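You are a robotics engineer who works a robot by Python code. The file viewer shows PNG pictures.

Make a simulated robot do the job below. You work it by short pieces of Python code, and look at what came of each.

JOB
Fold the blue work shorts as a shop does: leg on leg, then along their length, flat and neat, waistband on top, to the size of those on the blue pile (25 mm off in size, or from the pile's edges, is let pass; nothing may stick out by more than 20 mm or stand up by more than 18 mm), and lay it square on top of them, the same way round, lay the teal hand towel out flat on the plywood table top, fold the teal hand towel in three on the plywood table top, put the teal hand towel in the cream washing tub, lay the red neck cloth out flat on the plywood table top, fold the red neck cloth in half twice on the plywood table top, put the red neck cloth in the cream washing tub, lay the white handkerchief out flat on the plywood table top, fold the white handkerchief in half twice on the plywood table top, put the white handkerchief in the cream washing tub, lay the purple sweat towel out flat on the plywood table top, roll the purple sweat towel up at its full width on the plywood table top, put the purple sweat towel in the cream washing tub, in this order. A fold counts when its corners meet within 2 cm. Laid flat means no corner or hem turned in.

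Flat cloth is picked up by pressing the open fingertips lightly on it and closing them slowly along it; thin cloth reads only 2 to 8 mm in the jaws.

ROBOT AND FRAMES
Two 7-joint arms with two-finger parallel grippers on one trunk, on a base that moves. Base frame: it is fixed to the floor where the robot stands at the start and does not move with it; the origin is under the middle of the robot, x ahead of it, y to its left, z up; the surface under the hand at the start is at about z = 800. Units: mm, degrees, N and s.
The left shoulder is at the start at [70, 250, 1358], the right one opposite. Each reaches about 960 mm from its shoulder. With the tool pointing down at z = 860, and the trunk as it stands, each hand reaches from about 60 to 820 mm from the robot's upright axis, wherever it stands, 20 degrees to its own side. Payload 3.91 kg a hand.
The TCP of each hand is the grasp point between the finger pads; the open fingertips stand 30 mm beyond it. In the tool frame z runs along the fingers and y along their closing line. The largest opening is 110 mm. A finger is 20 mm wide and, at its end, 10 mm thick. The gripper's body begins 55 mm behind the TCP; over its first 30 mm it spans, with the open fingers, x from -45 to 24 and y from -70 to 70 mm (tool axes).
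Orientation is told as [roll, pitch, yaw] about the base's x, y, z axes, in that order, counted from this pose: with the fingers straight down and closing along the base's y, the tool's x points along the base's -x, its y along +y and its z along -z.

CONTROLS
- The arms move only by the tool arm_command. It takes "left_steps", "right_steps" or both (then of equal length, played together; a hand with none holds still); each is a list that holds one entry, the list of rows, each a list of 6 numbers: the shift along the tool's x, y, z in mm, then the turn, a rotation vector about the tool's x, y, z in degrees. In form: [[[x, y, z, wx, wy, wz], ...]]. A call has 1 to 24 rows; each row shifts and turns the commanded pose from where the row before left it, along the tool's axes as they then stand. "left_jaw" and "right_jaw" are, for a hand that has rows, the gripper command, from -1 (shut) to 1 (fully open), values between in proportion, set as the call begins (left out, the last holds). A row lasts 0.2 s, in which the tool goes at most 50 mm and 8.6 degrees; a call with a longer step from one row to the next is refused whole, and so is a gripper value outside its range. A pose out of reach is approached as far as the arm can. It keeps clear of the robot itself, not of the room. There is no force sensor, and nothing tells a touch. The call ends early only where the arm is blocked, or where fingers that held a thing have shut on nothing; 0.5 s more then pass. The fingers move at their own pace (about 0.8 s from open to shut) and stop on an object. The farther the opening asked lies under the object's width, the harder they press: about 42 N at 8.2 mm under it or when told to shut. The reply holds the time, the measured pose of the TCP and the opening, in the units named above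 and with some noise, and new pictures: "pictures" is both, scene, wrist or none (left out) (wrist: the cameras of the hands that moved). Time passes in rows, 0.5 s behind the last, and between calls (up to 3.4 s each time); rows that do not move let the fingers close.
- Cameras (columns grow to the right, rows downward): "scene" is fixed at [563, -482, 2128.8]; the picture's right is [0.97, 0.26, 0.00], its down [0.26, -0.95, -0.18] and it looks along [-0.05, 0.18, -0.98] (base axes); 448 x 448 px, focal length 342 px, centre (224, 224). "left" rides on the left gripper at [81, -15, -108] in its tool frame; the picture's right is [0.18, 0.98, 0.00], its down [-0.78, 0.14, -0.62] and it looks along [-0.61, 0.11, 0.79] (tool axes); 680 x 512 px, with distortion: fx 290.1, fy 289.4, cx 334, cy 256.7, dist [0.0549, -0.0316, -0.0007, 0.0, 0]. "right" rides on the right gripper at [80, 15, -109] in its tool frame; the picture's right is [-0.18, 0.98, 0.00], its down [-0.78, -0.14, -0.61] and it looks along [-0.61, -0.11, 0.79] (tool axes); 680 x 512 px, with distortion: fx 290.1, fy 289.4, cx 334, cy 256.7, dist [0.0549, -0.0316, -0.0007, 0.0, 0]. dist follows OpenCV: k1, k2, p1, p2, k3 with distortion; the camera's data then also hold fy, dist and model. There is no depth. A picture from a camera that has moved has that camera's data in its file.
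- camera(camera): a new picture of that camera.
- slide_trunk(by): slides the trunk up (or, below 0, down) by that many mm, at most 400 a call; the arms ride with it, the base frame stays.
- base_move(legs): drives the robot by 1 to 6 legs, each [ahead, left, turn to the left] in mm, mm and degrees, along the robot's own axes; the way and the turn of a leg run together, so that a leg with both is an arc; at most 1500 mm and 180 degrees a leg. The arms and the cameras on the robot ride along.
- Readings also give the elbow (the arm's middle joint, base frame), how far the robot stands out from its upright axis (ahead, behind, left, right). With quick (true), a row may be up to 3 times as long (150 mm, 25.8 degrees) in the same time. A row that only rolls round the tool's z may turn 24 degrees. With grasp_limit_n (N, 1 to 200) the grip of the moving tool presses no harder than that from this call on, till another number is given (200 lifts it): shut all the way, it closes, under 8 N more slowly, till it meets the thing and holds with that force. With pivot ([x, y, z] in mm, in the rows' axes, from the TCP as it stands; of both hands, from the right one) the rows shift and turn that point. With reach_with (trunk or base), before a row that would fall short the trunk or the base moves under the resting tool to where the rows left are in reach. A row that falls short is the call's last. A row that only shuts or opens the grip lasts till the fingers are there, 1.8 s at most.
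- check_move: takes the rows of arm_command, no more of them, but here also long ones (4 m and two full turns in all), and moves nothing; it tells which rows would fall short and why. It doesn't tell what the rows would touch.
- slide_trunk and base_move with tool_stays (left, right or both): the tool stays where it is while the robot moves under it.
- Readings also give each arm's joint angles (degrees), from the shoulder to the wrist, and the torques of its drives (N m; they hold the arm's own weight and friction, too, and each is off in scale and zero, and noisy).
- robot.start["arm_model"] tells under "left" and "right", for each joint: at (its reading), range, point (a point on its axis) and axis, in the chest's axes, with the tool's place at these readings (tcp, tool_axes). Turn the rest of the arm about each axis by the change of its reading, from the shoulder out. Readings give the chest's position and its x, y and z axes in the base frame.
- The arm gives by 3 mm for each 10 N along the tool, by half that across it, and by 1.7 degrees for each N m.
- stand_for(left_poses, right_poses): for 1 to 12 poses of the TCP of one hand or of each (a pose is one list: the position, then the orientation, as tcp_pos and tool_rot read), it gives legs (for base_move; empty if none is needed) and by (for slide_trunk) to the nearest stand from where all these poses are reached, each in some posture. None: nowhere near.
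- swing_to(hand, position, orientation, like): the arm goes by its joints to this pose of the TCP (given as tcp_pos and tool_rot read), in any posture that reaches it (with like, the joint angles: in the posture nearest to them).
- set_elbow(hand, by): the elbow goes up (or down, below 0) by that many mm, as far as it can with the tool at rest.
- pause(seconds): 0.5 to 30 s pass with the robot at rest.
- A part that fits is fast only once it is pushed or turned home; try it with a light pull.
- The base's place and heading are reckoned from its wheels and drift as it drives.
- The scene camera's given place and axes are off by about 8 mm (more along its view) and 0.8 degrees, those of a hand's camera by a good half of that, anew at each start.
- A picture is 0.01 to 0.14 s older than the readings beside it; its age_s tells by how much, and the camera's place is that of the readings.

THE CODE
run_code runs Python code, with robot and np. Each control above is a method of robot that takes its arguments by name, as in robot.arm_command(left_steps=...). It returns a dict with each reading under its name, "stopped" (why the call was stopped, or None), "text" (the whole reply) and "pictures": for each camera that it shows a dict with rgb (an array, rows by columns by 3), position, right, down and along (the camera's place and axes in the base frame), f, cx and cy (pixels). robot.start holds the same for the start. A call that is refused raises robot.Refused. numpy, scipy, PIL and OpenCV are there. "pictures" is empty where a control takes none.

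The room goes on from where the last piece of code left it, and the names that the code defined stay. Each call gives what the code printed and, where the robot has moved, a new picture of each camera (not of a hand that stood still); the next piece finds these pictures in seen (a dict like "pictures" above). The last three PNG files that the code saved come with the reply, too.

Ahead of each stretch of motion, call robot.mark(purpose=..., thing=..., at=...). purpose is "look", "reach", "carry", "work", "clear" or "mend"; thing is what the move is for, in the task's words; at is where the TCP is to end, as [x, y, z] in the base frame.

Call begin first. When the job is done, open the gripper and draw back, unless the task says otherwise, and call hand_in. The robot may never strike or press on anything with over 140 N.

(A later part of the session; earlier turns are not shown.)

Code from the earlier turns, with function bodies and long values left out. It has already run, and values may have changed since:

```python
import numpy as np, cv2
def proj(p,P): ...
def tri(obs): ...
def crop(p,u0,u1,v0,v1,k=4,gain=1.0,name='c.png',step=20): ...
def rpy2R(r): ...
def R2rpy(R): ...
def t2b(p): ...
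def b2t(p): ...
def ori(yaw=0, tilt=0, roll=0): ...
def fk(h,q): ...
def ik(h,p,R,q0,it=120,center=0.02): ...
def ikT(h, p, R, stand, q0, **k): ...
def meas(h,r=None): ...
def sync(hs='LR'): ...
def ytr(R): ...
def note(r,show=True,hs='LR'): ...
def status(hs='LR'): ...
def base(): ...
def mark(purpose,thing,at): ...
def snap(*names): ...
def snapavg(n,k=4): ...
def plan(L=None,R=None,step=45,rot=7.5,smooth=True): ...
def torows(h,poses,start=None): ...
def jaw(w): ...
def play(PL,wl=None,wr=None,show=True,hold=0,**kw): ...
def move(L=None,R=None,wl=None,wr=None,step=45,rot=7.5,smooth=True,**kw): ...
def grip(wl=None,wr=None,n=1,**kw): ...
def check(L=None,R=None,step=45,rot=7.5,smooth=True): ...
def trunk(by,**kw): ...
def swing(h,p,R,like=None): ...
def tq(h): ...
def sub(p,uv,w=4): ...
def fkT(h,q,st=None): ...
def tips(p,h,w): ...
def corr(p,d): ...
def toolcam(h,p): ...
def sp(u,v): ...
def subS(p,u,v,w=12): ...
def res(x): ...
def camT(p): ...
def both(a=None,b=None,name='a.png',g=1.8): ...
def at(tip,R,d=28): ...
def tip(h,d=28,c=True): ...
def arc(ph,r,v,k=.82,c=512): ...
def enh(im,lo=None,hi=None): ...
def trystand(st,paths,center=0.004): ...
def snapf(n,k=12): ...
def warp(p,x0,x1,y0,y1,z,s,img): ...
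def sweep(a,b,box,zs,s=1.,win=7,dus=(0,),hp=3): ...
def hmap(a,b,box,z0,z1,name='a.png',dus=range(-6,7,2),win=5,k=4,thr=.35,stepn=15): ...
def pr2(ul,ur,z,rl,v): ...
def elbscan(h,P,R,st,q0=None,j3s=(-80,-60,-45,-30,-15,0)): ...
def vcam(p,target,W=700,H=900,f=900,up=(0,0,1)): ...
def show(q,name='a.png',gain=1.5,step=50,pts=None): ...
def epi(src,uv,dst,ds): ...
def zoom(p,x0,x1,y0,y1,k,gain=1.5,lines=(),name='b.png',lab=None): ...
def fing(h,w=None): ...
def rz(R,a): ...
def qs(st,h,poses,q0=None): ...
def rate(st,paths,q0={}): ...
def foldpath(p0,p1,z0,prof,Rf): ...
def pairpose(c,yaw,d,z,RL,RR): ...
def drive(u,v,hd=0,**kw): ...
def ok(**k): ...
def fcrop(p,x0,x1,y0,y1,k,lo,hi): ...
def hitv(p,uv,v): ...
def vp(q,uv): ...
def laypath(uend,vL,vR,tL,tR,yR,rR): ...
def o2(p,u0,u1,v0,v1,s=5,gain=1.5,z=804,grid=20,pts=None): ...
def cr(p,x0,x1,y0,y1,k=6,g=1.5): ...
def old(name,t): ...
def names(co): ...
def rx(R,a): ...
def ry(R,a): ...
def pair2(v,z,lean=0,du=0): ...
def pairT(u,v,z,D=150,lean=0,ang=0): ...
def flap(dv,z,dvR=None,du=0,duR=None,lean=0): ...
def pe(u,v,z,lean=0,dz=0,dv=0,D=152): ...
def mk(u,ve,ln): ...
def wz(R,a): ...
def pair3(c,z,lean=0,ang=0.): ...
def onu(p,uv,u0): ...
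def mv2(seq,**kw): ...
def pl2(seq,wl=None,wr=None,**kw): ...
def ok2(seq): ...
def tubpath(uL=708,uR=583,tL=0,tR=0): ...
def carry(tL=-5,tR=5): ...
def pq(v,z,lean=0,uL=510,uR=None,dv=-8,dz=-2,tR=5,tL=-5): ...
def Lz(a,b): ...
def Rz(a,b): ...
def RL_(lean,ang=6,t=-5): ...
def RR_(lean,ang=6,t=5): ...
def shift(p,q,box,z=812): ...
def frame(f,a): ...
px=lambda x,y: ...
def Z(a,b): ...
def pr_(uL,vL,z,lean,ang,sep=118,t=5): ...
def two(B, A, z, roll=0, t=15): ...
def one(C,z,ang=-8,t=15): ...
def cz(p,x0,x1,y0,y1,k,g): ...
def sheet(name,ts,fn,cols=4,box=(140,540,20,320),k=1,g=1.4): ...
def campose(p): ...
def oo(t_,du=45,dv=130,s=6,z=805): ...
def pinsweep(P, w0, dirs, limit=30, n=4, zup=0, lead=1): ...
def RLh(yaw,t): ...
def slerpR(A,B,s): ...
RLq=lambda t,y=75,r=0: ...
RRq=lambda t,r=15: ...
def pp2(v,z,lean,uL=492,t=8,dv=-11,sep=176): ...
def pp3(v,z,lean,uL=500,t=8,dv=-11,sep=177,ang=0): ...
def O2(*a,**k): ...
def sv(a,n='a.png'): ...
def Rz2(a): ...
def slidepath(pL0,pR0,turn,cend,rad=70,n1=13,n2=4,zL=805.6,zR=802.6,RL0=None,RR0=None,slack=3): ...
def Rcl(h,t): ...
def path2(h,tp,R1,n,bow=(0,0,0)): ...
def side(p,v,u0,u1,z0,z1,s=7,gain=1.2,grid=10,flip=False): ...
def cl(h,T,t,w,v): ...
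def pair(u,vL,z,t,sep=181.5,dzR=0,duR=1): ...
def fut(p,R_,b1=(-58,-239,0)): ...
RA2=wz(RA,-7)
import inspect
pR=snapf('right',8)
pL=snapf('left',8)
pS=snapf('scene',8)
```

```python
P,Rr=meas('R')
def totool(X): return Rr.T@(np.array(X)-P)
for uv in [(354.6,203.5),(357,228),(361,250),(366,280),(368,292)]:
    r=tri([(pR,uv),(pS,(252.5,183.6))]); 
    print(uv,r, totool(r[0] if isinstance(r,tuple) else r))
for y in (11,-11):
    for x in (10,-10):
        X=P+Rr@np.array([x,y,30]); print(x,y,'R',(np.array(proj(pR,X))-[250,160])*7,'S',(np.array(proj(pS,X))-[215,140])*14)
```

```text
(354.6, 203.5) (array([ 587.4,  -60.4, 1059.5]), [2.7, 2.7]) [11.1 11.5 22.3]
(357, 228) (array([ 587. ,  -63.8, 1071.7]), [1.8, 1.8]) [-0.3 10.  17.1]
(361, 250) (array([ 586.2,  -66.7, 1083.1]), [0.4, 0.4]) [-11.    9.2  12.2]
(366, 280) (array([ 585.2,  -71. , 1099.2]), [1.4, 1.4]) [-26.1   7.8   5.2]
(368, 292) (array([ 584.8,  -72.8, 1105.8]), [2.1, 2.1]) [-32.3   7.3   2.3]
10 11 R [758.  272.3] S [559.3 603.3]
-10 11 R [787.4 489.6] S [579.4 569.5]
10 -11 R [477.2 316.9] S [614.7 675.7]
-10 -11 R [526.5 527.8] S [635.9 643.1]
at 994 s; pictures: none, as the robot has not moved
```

```python
mark('reach','white handkerchief',tip('R'))
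t0=tip('R'); zax=RA2[:,2]
play({'R':[at(t0+zax*2,RA2),at(t0+zax*4,RA2),at(t0+zax*4,RA2),at(t0+zax*4,RA2)]},None,0,grasp_limit_n=40)
status()
pR=snapf('right',6); pS=snapf('scene',6)
sv(cr(pR,250,430,160,320,7,1.8),'a.png');sv(cr(pS,215,295,140,205,14,1.6),'c.png')
```

```text
R t 994.7 [ 588.8  -79.9 1073.8] [58.2 79.6  0. ] err [ 0.1 -1.9 -0.7] 0.4 w 1.6 q [ 36   6 -52  85  48 -24 -16] elb [ 251. -519. 1042.]
L t 994.7 [ 533.4  -42.9 1263.7] [-10.7  30.   -0.2] err [ 0.1  1.3 -0.4] 0.1 w 2.2 q [ 68  44 -51 119  61 -99  50] elb [ 299.  273. 1261.]
R t 994.7 [ 588.8  -79.9 1073.8] [58.2 79.6  0. ] err [ 0.1 -1.9 -0.7] 0.4 w 1.6 q [ 36   6 -52  85  48 -24 -16] elb [ 251. -519. 1042.]
at 995 s; pictures: scene, right, a.png, c.png
```

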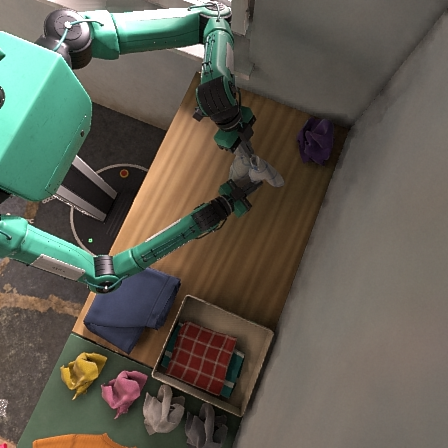

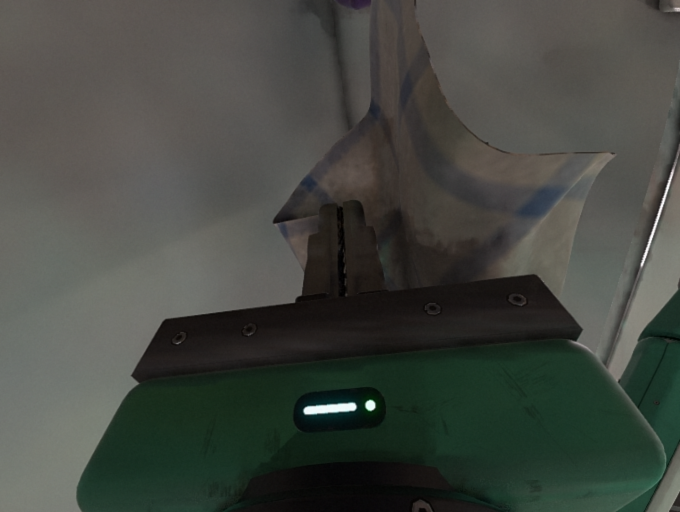

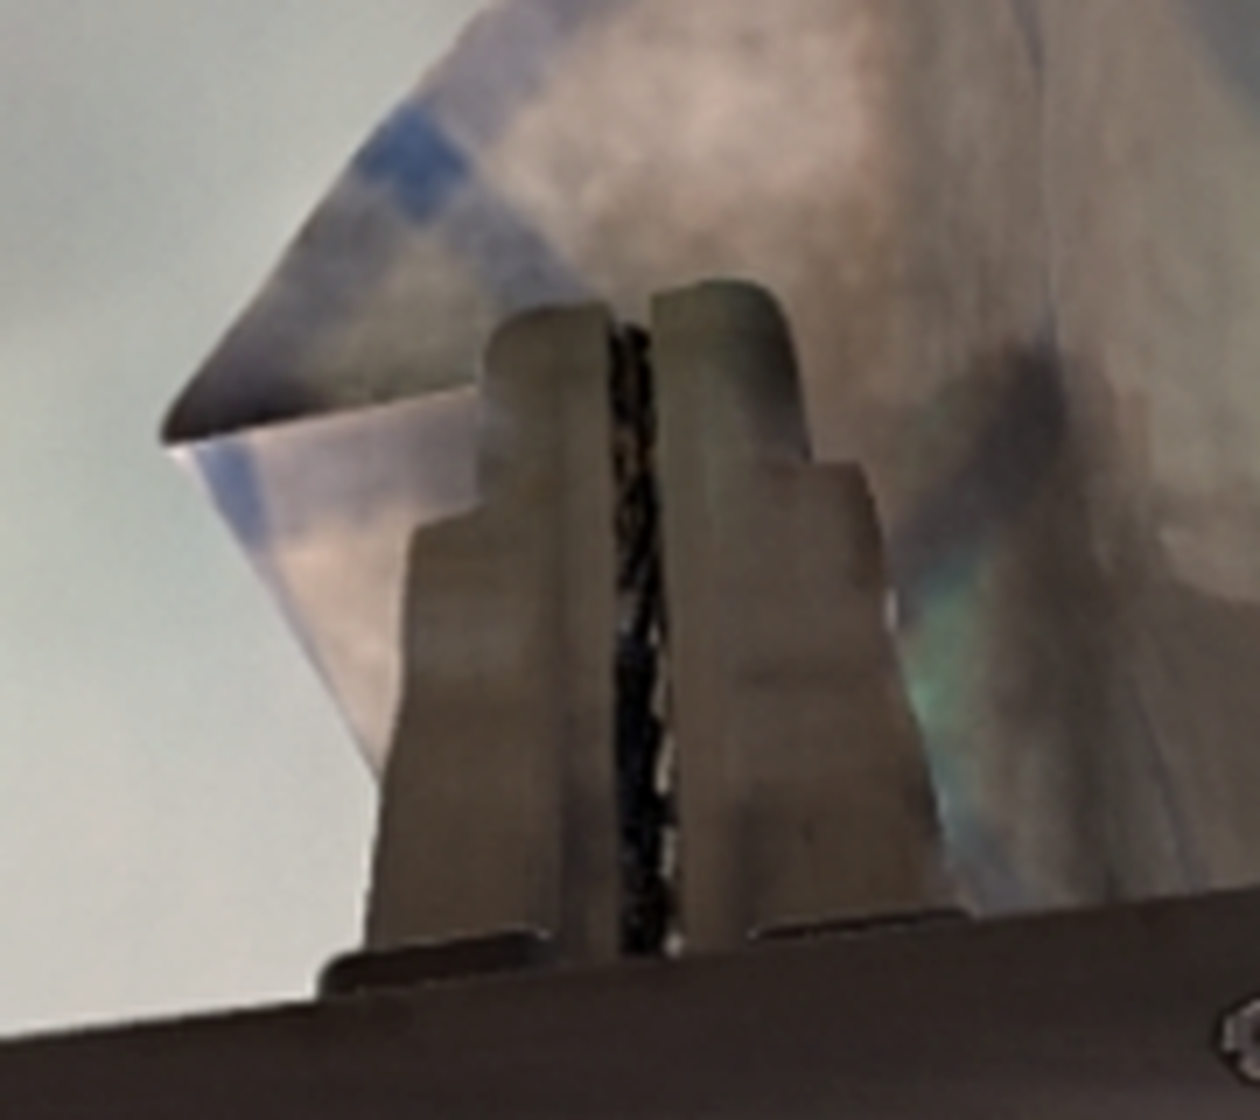

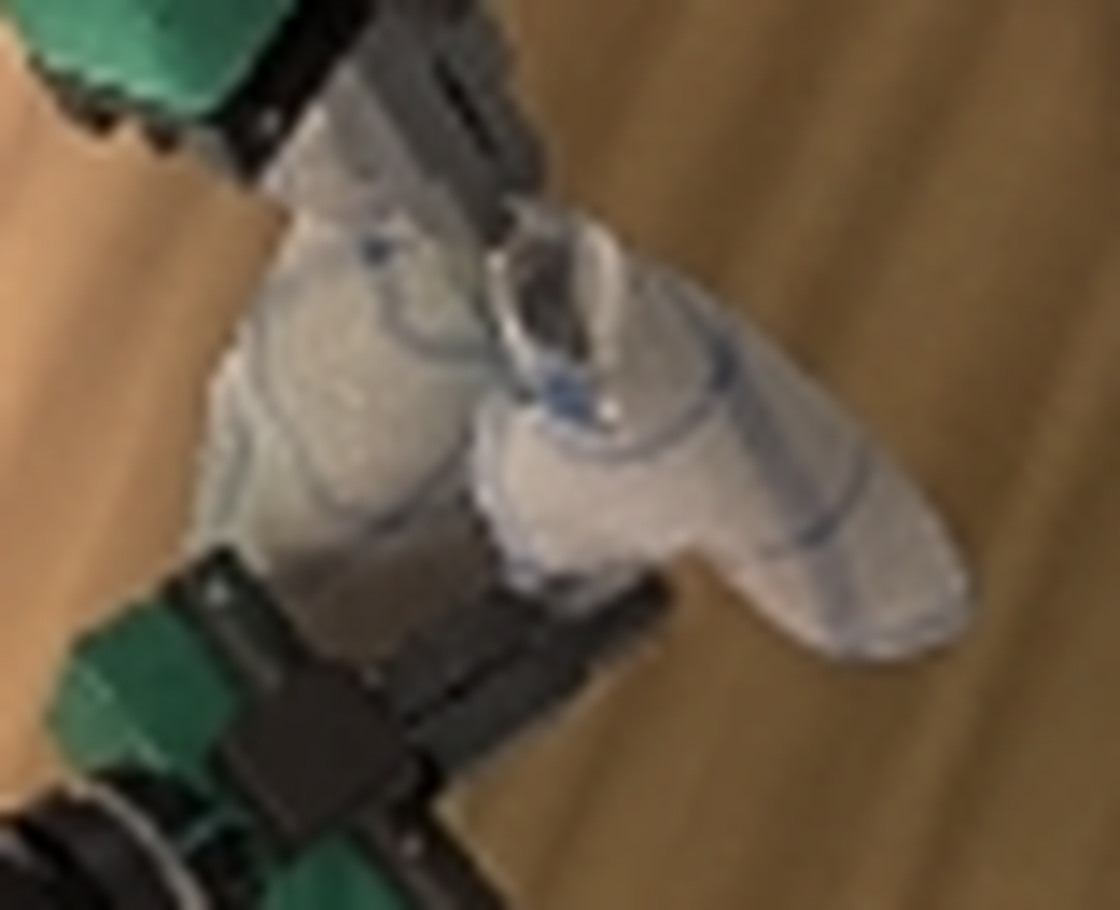

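```python
def eul(R):
    return np.round(R[:,2],2),np.round(R[:,0],2)
for nm,Rm in [('RL_(0,0,0)',RL_(0,0,0)),('RL_(40,0,0)',RL_(40,0,0)),('RL_(0,30,0)',RL_(0,30,0)),('RL_(0,0,30)',RL_(0,0,30)),('RR_(0,0,0)',RR_(0,0,0)),('RR_(40,0,0)',RR_(40,0,0)),('RR_(0,30,0)',RR_(0,30,0)),('RR_(0,0,30)',RR_(0,0,30)),('RclL',Rcl('L',0)),('RclR',Rcl('R',0)),('RclL78',Rcl('L',78)),('RclR78',Rcl('R',78))]:
    print(nm,'z,x',eul(Rm))
print(base())
for z in (1270,):
  for tilt in (0,20,40):
    for lean in (0,-20,-40):
        Rm=ry(rx(ori(90,0,0),tilt),lean)
        print(z,tilt,lean,eul(Rm)[0],end=' '); print(ok(R=path2('R',[540,-250,z],Rm,14)))
```

```text
RL_(0,0,0) z,x (array([ 0.,  0., -1.]), array([1., 0., 0.]))
RL_(40,0,0) z,x (array([ 0. ,  0.6, -0.8]), array([1., 0., 0.]))
RL_(0,30,0) z,x (array([ 0.,  0., -1.]), array([0.9, 0.5, 0. ]))
RL_(0,0,30) z,x (array([-0.5, -0. , -0.9]), array([ 0.9,  0. , -0.5]))
RR_(0,0,0) z,x (array([ 0.,  0., -1.]), array([-1.,  0.,  0.]))
RR_(40,0,0) z,x (array([ 0. ,  0.6, -0.8]), array([-1.,  0.,  0.]))
RR_(0,30,0) z,x (array([ 0.,  0., -1.]), array([-0.9, -0.5,  0. ]))
RR_(0,0,30) z,x (array([ 0.5,  0. , -0.9]), array([-0.9,  0. , -0.5]))
RclL z,x (array([ 0.,  0., -1.]), array([-0.,  1.,  0.]))
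RclR z,x (array([ 0.,  0., -1.]), array([-0., -1.,  0.]))
RclL78 z,x (array([ 1. ,  0. , -0.2]), array([-0.,  1., -0.]))
RclR78 z,x (array([ 1. ,  0. , -0.2]), array([-0., -1., -0.]))
[ -58.3 -239.9   -0.8 1358.8]
1270 0 0 [ 0.  0. -1.] 12 rows: every row is in reach
True
1270 0 -20 [ 0.3  0.  -0.9] 11 rows: every row is in reach
True
1270 0 -40 [ 0.6  0.  -0.8] 11 rows: every row is in reach
True
1270 20 0 [ 0.   0.3 -0.9] 9 rows: every row is in reach
True
1270 20 -20 [ 0.3  0.3 -0.9] 9 rows: every row is in reach
True
1270 20 -40 [ 0.6  0.3 -0.7] 10 rows: every row is in reach
True
1270 40 0 [ 0.   0.6 -0.8] 8 rows: every row is in reach
True
1270 40 -20 [ 0.3  0.6 -0.7] 8 rows: every row is in reach
True
1270 40 -40 [ 0.5  0.6 -0.6] 8 rows: every row is in reach
True
at 995 s; pictures: scene
```

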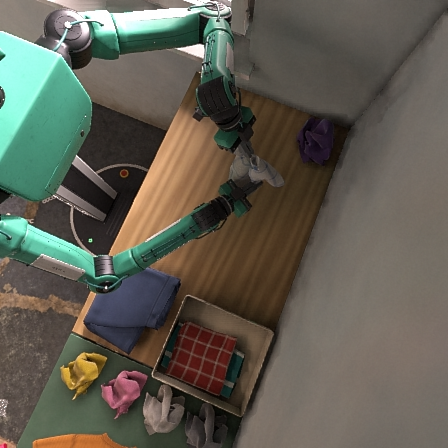

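```python
mark('work','white handkerchief',[560,-185,1215])
Rr1=ry(rx(ori(90,0,0),35),-10)
RLa=ori(-10,30,0)
PR=path2('R',[560,-185,1215],Rr1,10,bow=(10,-35,-20))
PL=path2('L',[545,-60,1135],RLa,10,bow=(0,25,10))
for a,b in zip(PL,PR):
    ta=a[0]+a[1][:,2]*28; tb=b[0]+b[1][:,2]*28; print(ta.round(),tb.round(),round(np.linalg.norm(ta-tb)))
```

```text
[ 547.  -42. 1236.] [ 603.  -71. 1074.] 173
[ 547.  -36. 1229.] [ 602.  -93. 1081.] 167
[ 546.  -31. 1220.] [ 600. -115. 1092.] 163
[ 546.  -28. 1210.] [ 596. -137. 1106.] 158
[ 546.  -28. 1197.] [ 592. -155. 1122.] 154
[ 546.  -32. 1184.] [ 586. -169. 1142.] 149
[ 546.  -37. 1170.] [ 579. -178. 1162.] 145
[ 545.  -45. 1156.] [ 572. -183. 1183.] 143
[ 545.  -53. 1144.] [ 565. -185. 1201.] 145
[ 545.  -60. 1135.] [ 560. -185. 1215.] 149
at 995 s; pictures: none, as the robot has not moved
```

```python
if ok(L=PL,R=PR):
    play({'L':PL,'R':PR})
pR=snapf('right',4); pL=snapf('left',4); pS=snapf('scene',4)
sv(cr(pS,190,300,130,240,9,1.3),'c.png')
```

```text
8 rows: every row is in reach
L t 998.0 [ 531.6  -58.  1158.5] [-10.2  30.   -0.1] err [ 0.4 -0.4 -0.7] 0.2 w 2.2 q [ 58  44 -56 120  50 -91  52] elb [ 276.  273. 1210.]
R t 998.0 [ 556.  -202.7 1237.1] [90.  35.1 -9.9] err [-0.  -1.6 -0.5] 0.2 w 1.6 q [ 72  20 -61  96  80 -78 -26] elb [ 371. -619. 1250.]
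at 999 s; pictures: scene, right, left, c.png
```

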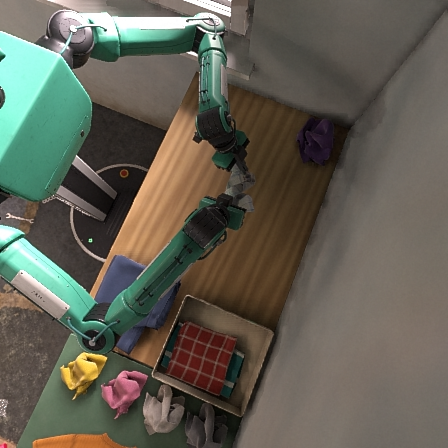

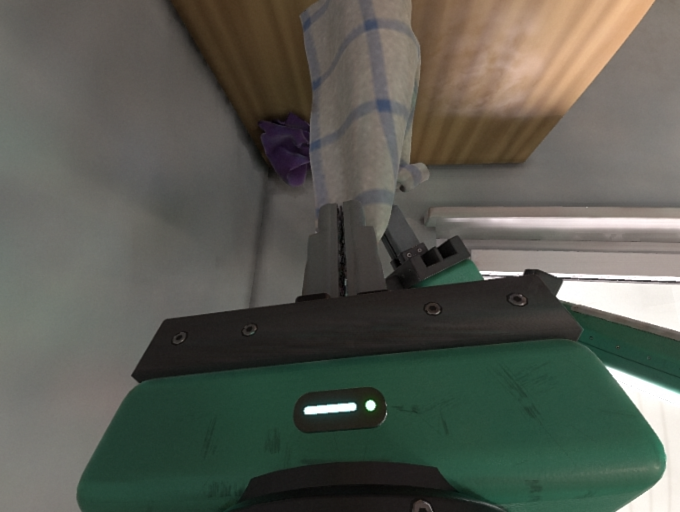

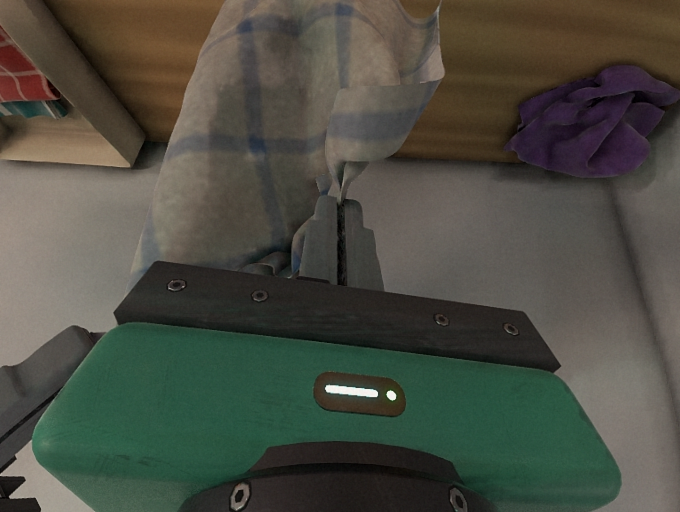

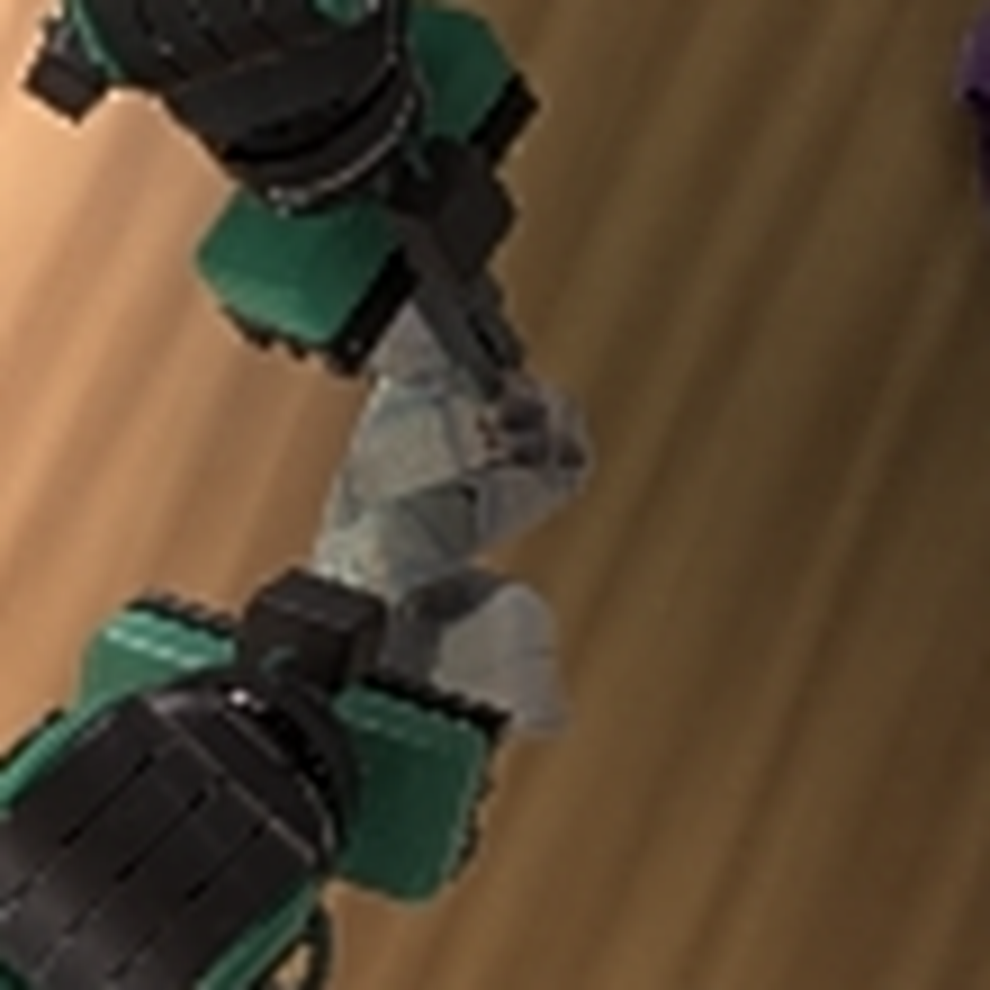

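```python
mark('reach','white handkerchief',[520,-80,1030])
Rr2=ry(rx(ori(90,0,0),5),-10)
RLw=ori(-80,60,0)
PR=[at(tip('R'),Rr1)]*2+path2('R',[540,-255,1275],Rr2,14)
PL=[at(tip('L'),RLa)]*4+path2('L',[520,-80,1030],RLw,12,bow=(-25,45,30))
if ok(L=PL,R=PR):
    play({'L':PL,'R':PR},30,None)
    note(robot.pause(seconds=1.5),False)
pR=snapf('right',4); pL=snapf('left',4); pS=snapf('scene',4)
sv(cr(pL,140,540,0,300,3,1.3),'a.png');sv(cr(pR,140,540,0,300,3,1.3),'b.png');sv(cr(pS,170,290,140,260,8,1.3),'c.png')
```

```text
11 rows: every row is in reach
L t 1004.1 [ 516.6  -56.8 1043.8] [-80.1  60.3   0. ] err [ 0.8 -0.6 -0.2] 0.3 w 30.1 q [ 35  52 -50 100 110 -49 -64] elb [ 179.  314. 1162.]
R t 1004.1 [ 535.8 -259.8 1301.9] [90.   4.8 -9.9] err [ 0.6 -2.3 -0.6] 0.3 w 1.6 q [  90   20  -71   95   83 -101  -17] elb [ 389. -611. 1372.]
at 1006 s; pictures: scene, right, left, a.png, b.png, c.png
```

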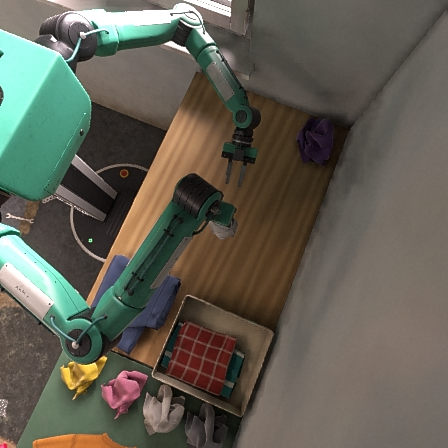

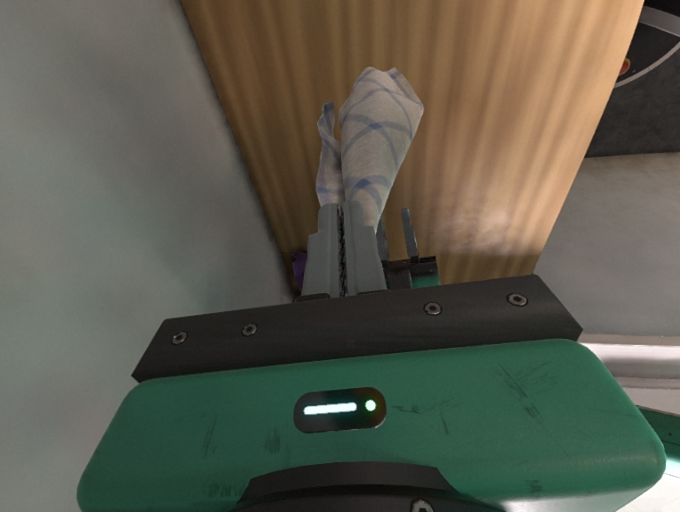

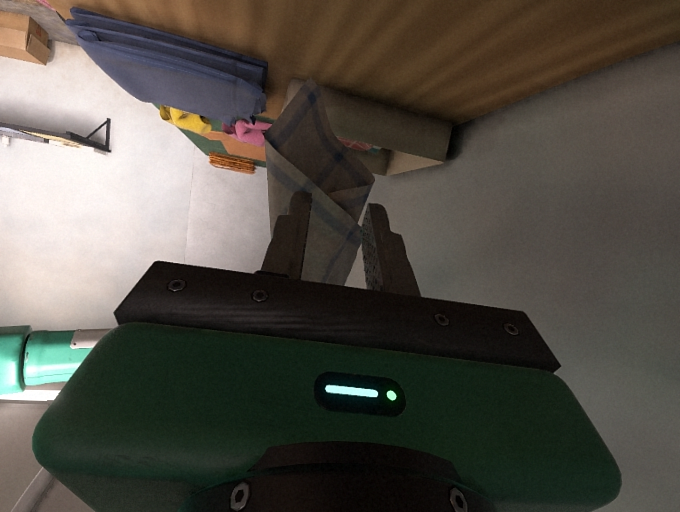

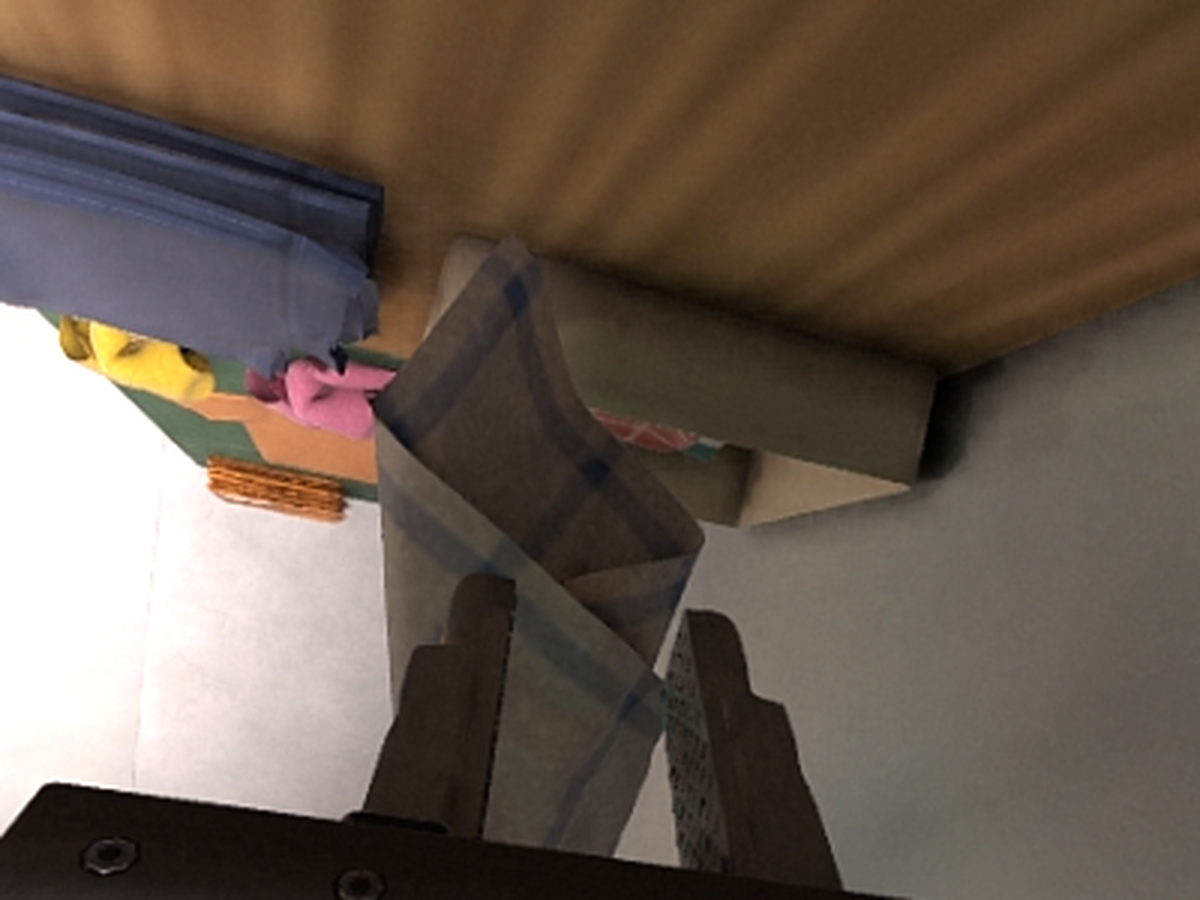

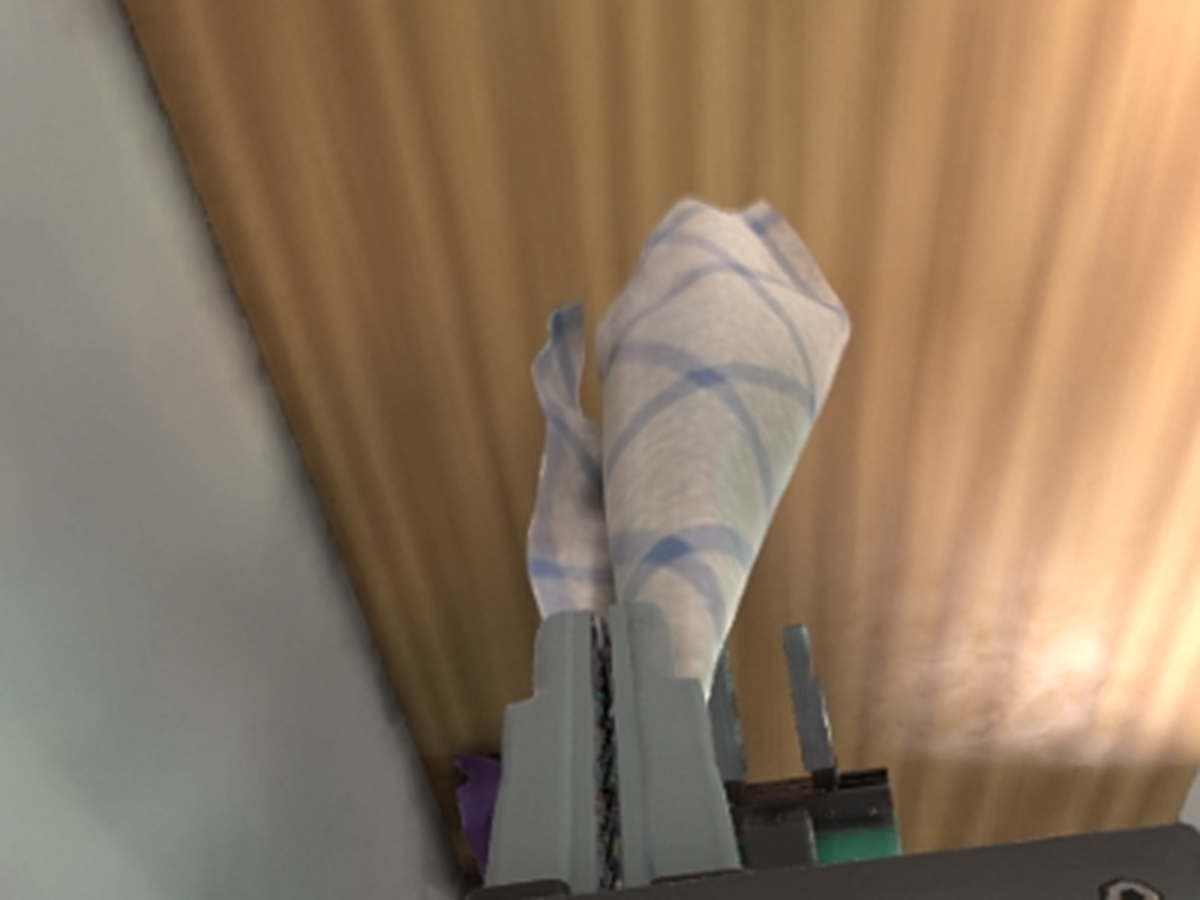

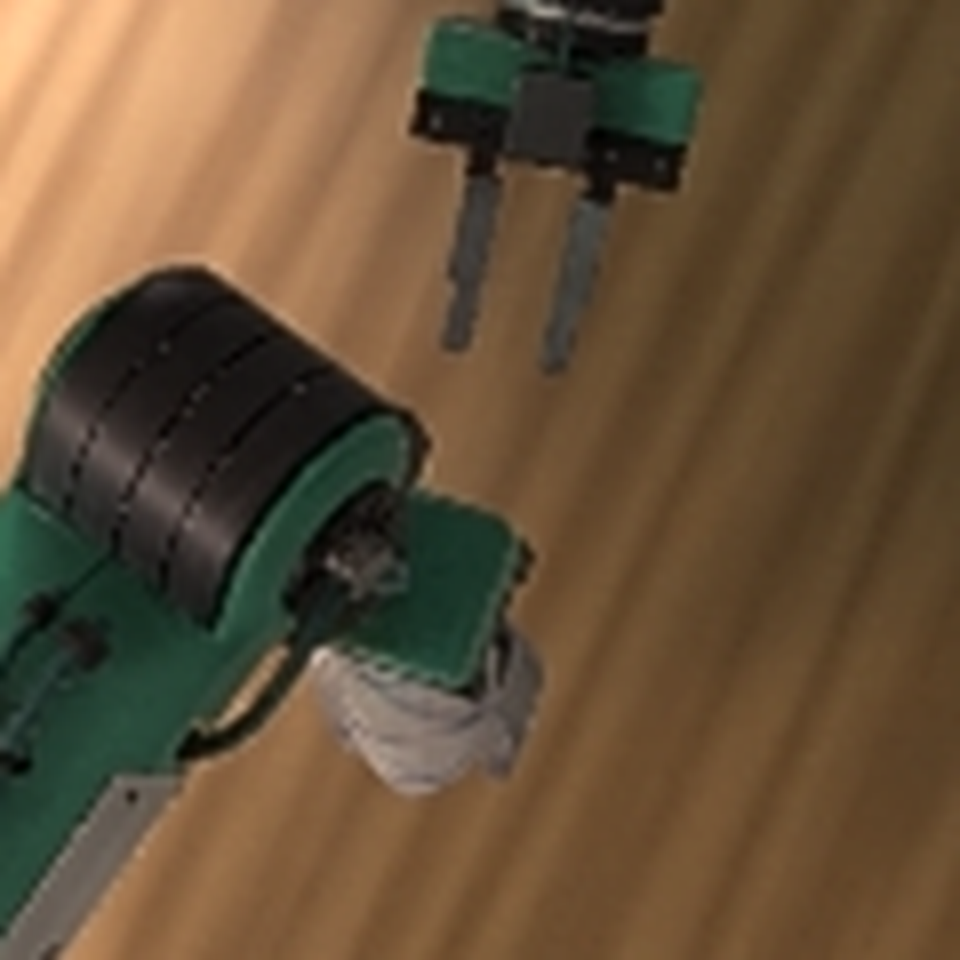

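```python
pR=snapf('right',8); pL=snapf('left',8)
q=vcam(pL,[545,-255,1010],W=800,H=1000,f=900); show(q,'a.png',gain=2.0)
q2=vcam(pR,[545,-255,1010],W=800,H=900,f=1500,up=(1,0,0)); show(q2,'b.png',gain=1.2)
print(tri([(pL,(362.7,230)),(pR,(332,101))]))
print(tri([(pL,(311,78)),(pR,(370,66))]),tri([(pL,(311,78)),(pR,(394,67))]))
print(tri([(pL,(374.5,180)),(pR,(370,66))]),tri([(pL,(374.5,180)),(pR,(339,110))]))
print(tri([(pL,(264.5,134)),(pR,(423,107))]))
```

```text
(array([ 593.8, -250.6, 1039.5]), [7.3, 7.3])
(array([ 535.4, -255.4,  894. ]), [17.9, 17.9]) (array([ 517.7, -247.7,  895.9]), [1.2, 1.2])
(array([ 575.2, -258.1,  977.9]), [31.1, 31.1]) (array([ 593.4, -226.3,  985.1]), [2.4, 2.4])
(array([ 478.9, -210.7,  967.4]), [1.9, 1.9])
at 1006 s; pictures: a.png, b.png
```

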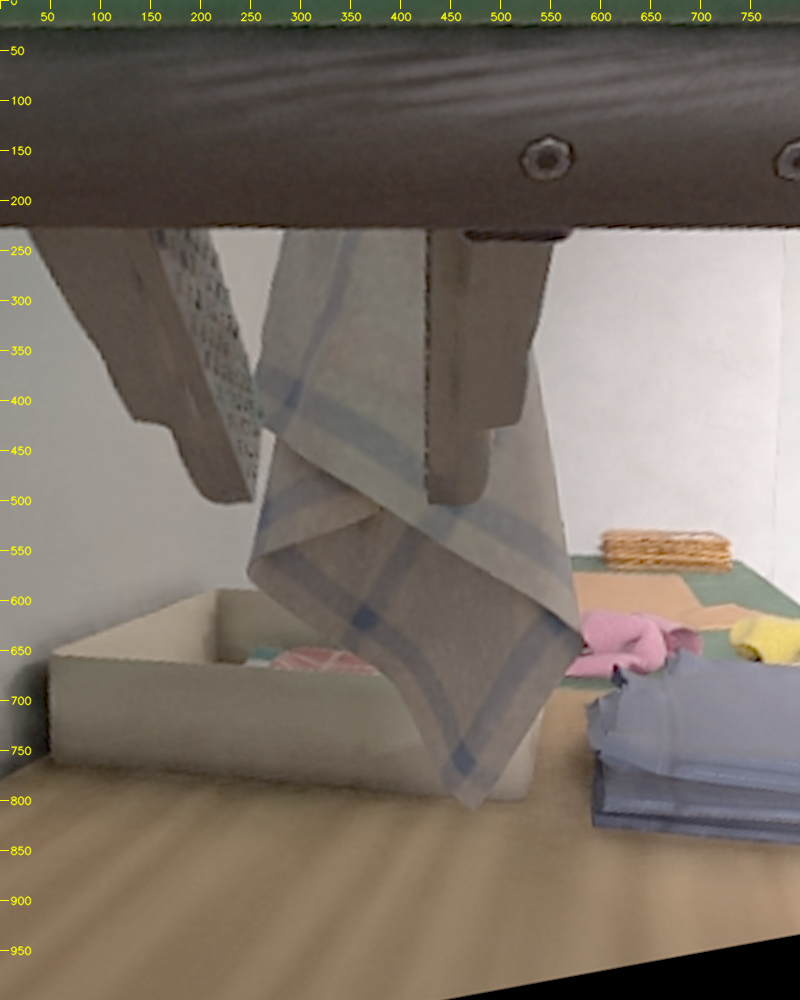

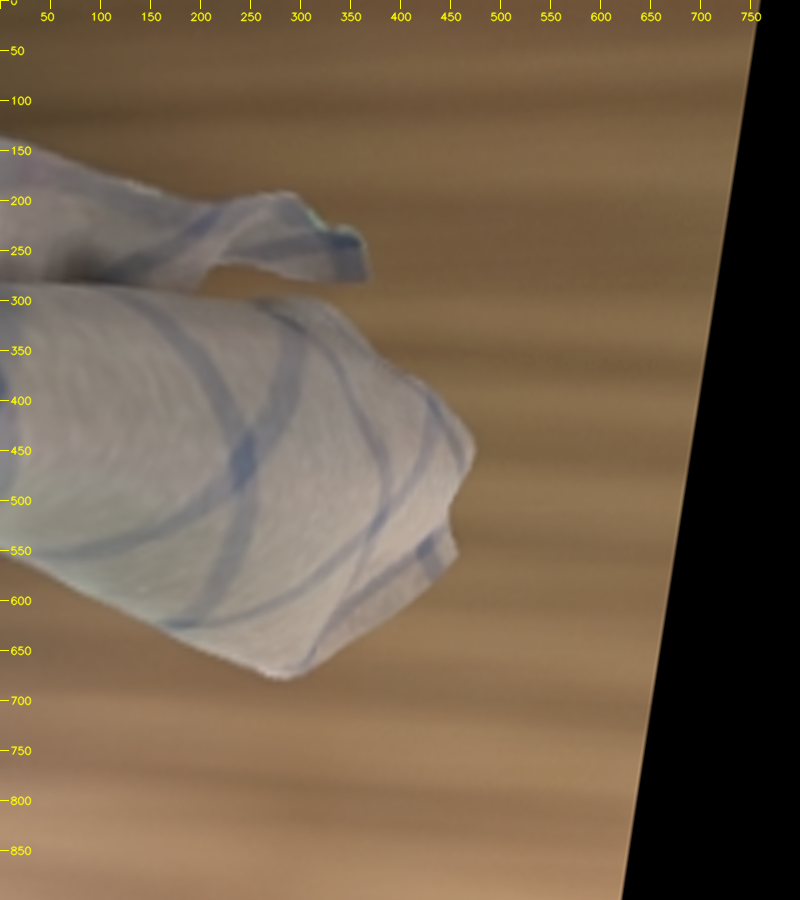

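```python
def turnpath(t0,t1,y0,y1,ti0,ti1,le0,le1,n):
    out=[]
    for i in range(1,n+1):
        s=i/n; s=0.5*s+0.5*(3*s*s-2*s**3)
        Rm=ry(rx(ori(y0+(y1-y0)*s,0,0),ti0+(ti1-ti0)*s),le0+(le1-le0)*s)
        out.append(at(np.array(t0)+(np.array(t1)-np.array(t0))*s,Rm))
    return out
for y1 in (240,260,270,285):
    PR=turnpath(tip('R'),[540,-255,1265],90,y1,5,35,-10,-10,34)
    print(y1,ok(R=PR))
```

```text
21 rows: right hand would fall short: row 21 (row 21: joint 7 at its end (1 is at the shoulder); short by 1.0 mm and 4.0 degrees; another posture of the arm reaches the last pose; with reach_with the robot looks for a place from which the rows are in reach)
240 False
24 rows: right hand would fall short: row 22, 23, 24 (row 22: joint 7 at its end (1 is at the shoulder); short by 2.0 mm and 8.0 degrees; another posture of the arm reaches the last pose; with reach_with the robot looks for a place from which the rows are in reach)
260 False
25 rows: right hand would fall short: row 20, 21, 22, 23, 24 (row 20: joint 7 at its end (1 is at the shoulder); short by 0.0 mm and 3.0 degrees; another posture of the arm reaches the last pose; with reach_with the robot looks for a place from which the rows are in reach)
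270 False
27 rows: right hand would fall short: row 19, 20, 21, 22, 23, 24 (row 19: joint 7 at its end (1 is at the shoulder); short by 0.0 mm and 3.0 degrees; another posture of the arm reaches the last pose; with reach_with the robot looks for a place from which the rows are in reach)
285 False
at 1006 s; pictures: scene
```

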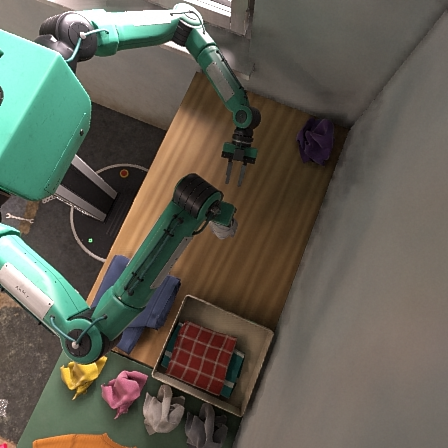

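```python
def turn2(t0,t1,R0_,y0,y1,ti1,n):
    # yaw about the tool axis plus a slerp of the lean
    out=[]; Lean0=R0_@ori(y0,0,0).T; Lean1=ori(y1,ti1,0)@ori(y1,0,0).T
    from scipy.spatial.transform import Rotation as Ro, Slerp
    sl=Slerp([0,1],Ro.from_matrix([Lean0,Lean1]))
    for i in range(1,n+1):
        s=i/n; s=0.5*s+0.5*(3*s*s-2*s**3)
        out.append(at(np.array(t0)+(np.array(t1)-np.array(t0))*s,sl(s).as_matrix()@ori(y0+(y1-y0)*s,0,0)))
    return out
for y1 in (235,230,225,220):
    PR=turn2(tip('R'),[550,-260,1262],Rr2,90,y1,-42,24)
    if ok(R=PR): break
print(y1,eul(PR[-1][1]))
```

```text
20 rows: every row is in reach
235 (array([ 0.4,  0.6, -0.7]), array([0.4, 0.6, 0.7]))
at 1006 s; pictures: scene
```

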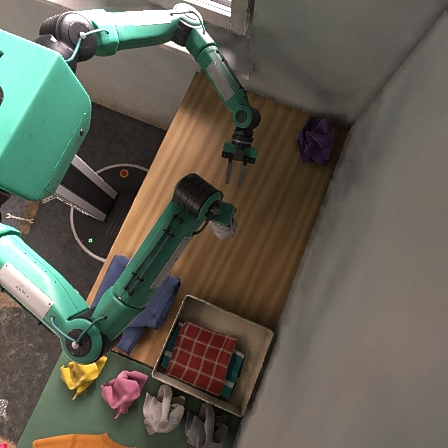

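```python
mark('work','white handkerchief',[550,-260,1262])
play({'R':PR}); Rr3=PR[-1][1]
note(robot.pause(seconds=1.5),False)
pR=snapf('right',4); pL=snapf('left',6); pS=snapf('scene',4)
q=vcam(pL,[545,-255,1010],W=800,H=1000,f=900); show(q,'a.png',gain=2.0)
sv(cr(pS,170,290,140,260,8,1.3),'c.png')
```

```text
R t 1011.4 [ 540.3 -277.6 1282.4] [-125.   -42.1    0.1] err [ 1.  -2.2 -0.4] 0.1 w 1.6 q [  82   36  -70  111   76  -66 -162] elb [ 336. -715. 1322.]
at 1014 s; pictures: scene, right, a.png, c.png
```

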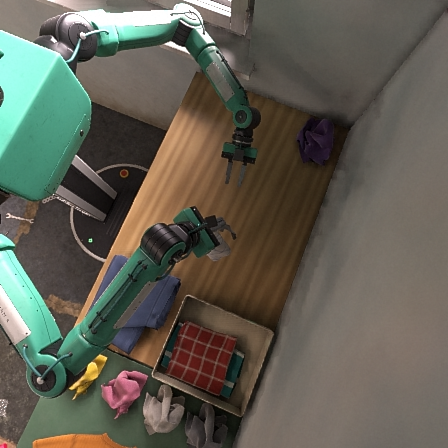

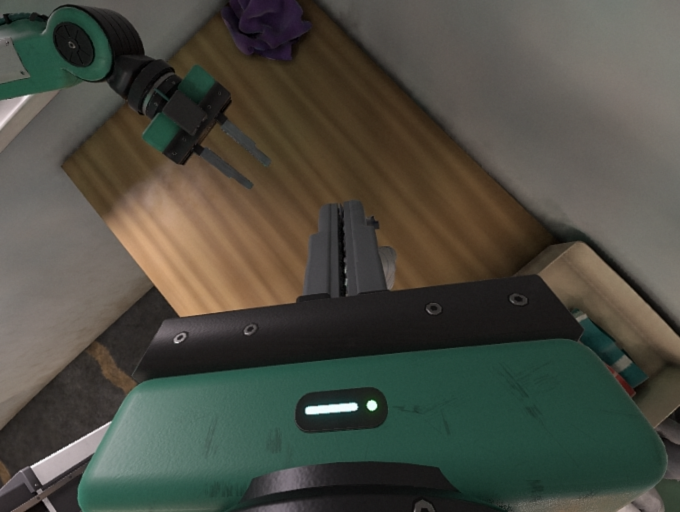

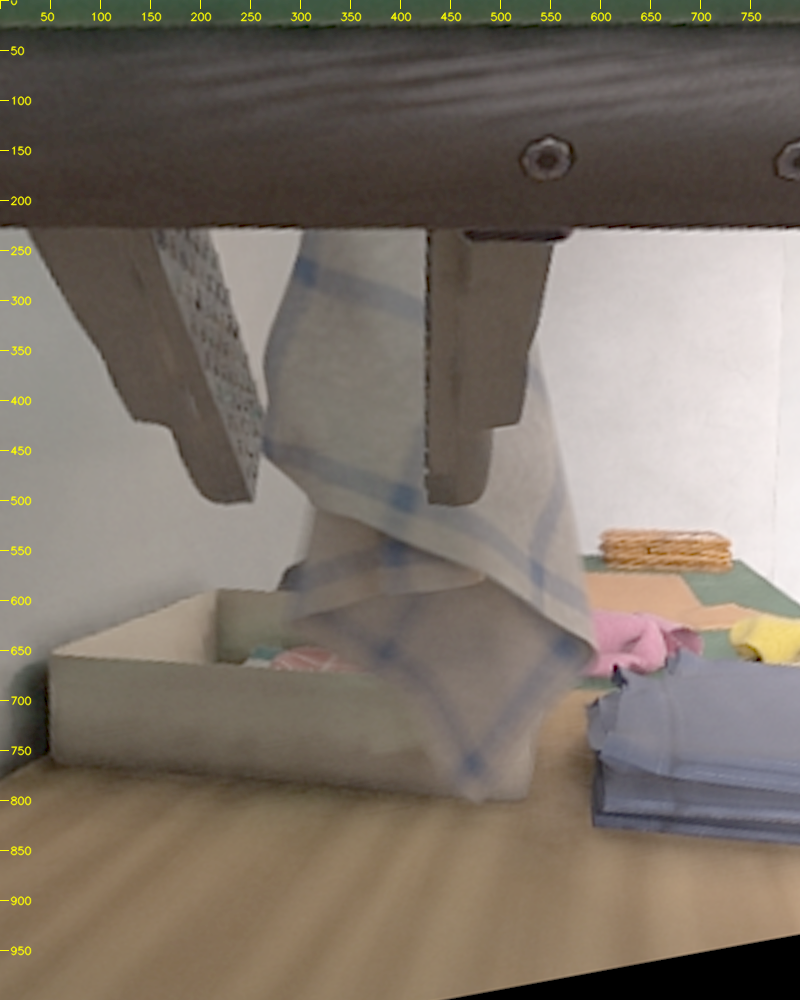

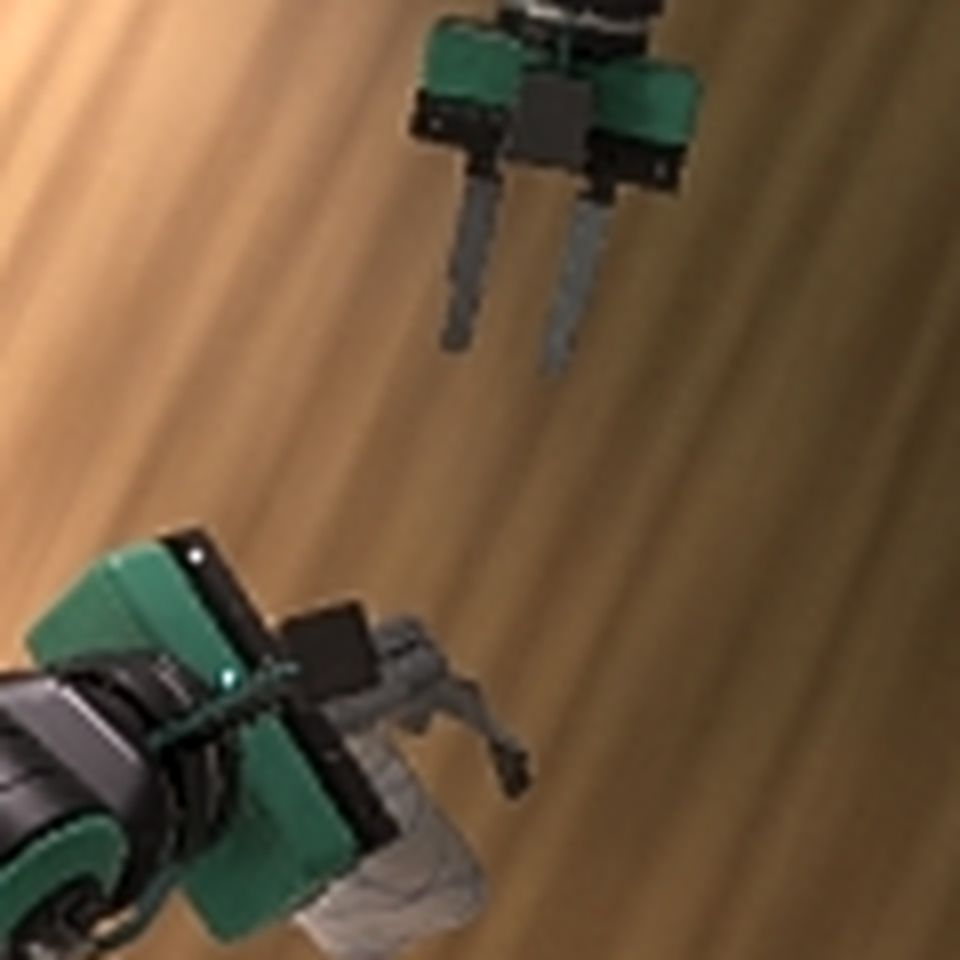

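```python
pR=snapf('right',4); pL=snapf('left',6); pS=snapf('scene',4)
q=vcam(pL,[545,-255,1010],W=800,H=1000,f=900); show(q,'a.png',gain=2.0)
sv(cr(pS,190,260,200,280,12,1.5),'c.png'); sv(cr(pR,320,420,180,300,8,1.5),'b.png')
```

```text
at 1014 s; pictures: a.png, c.png, b.png
```

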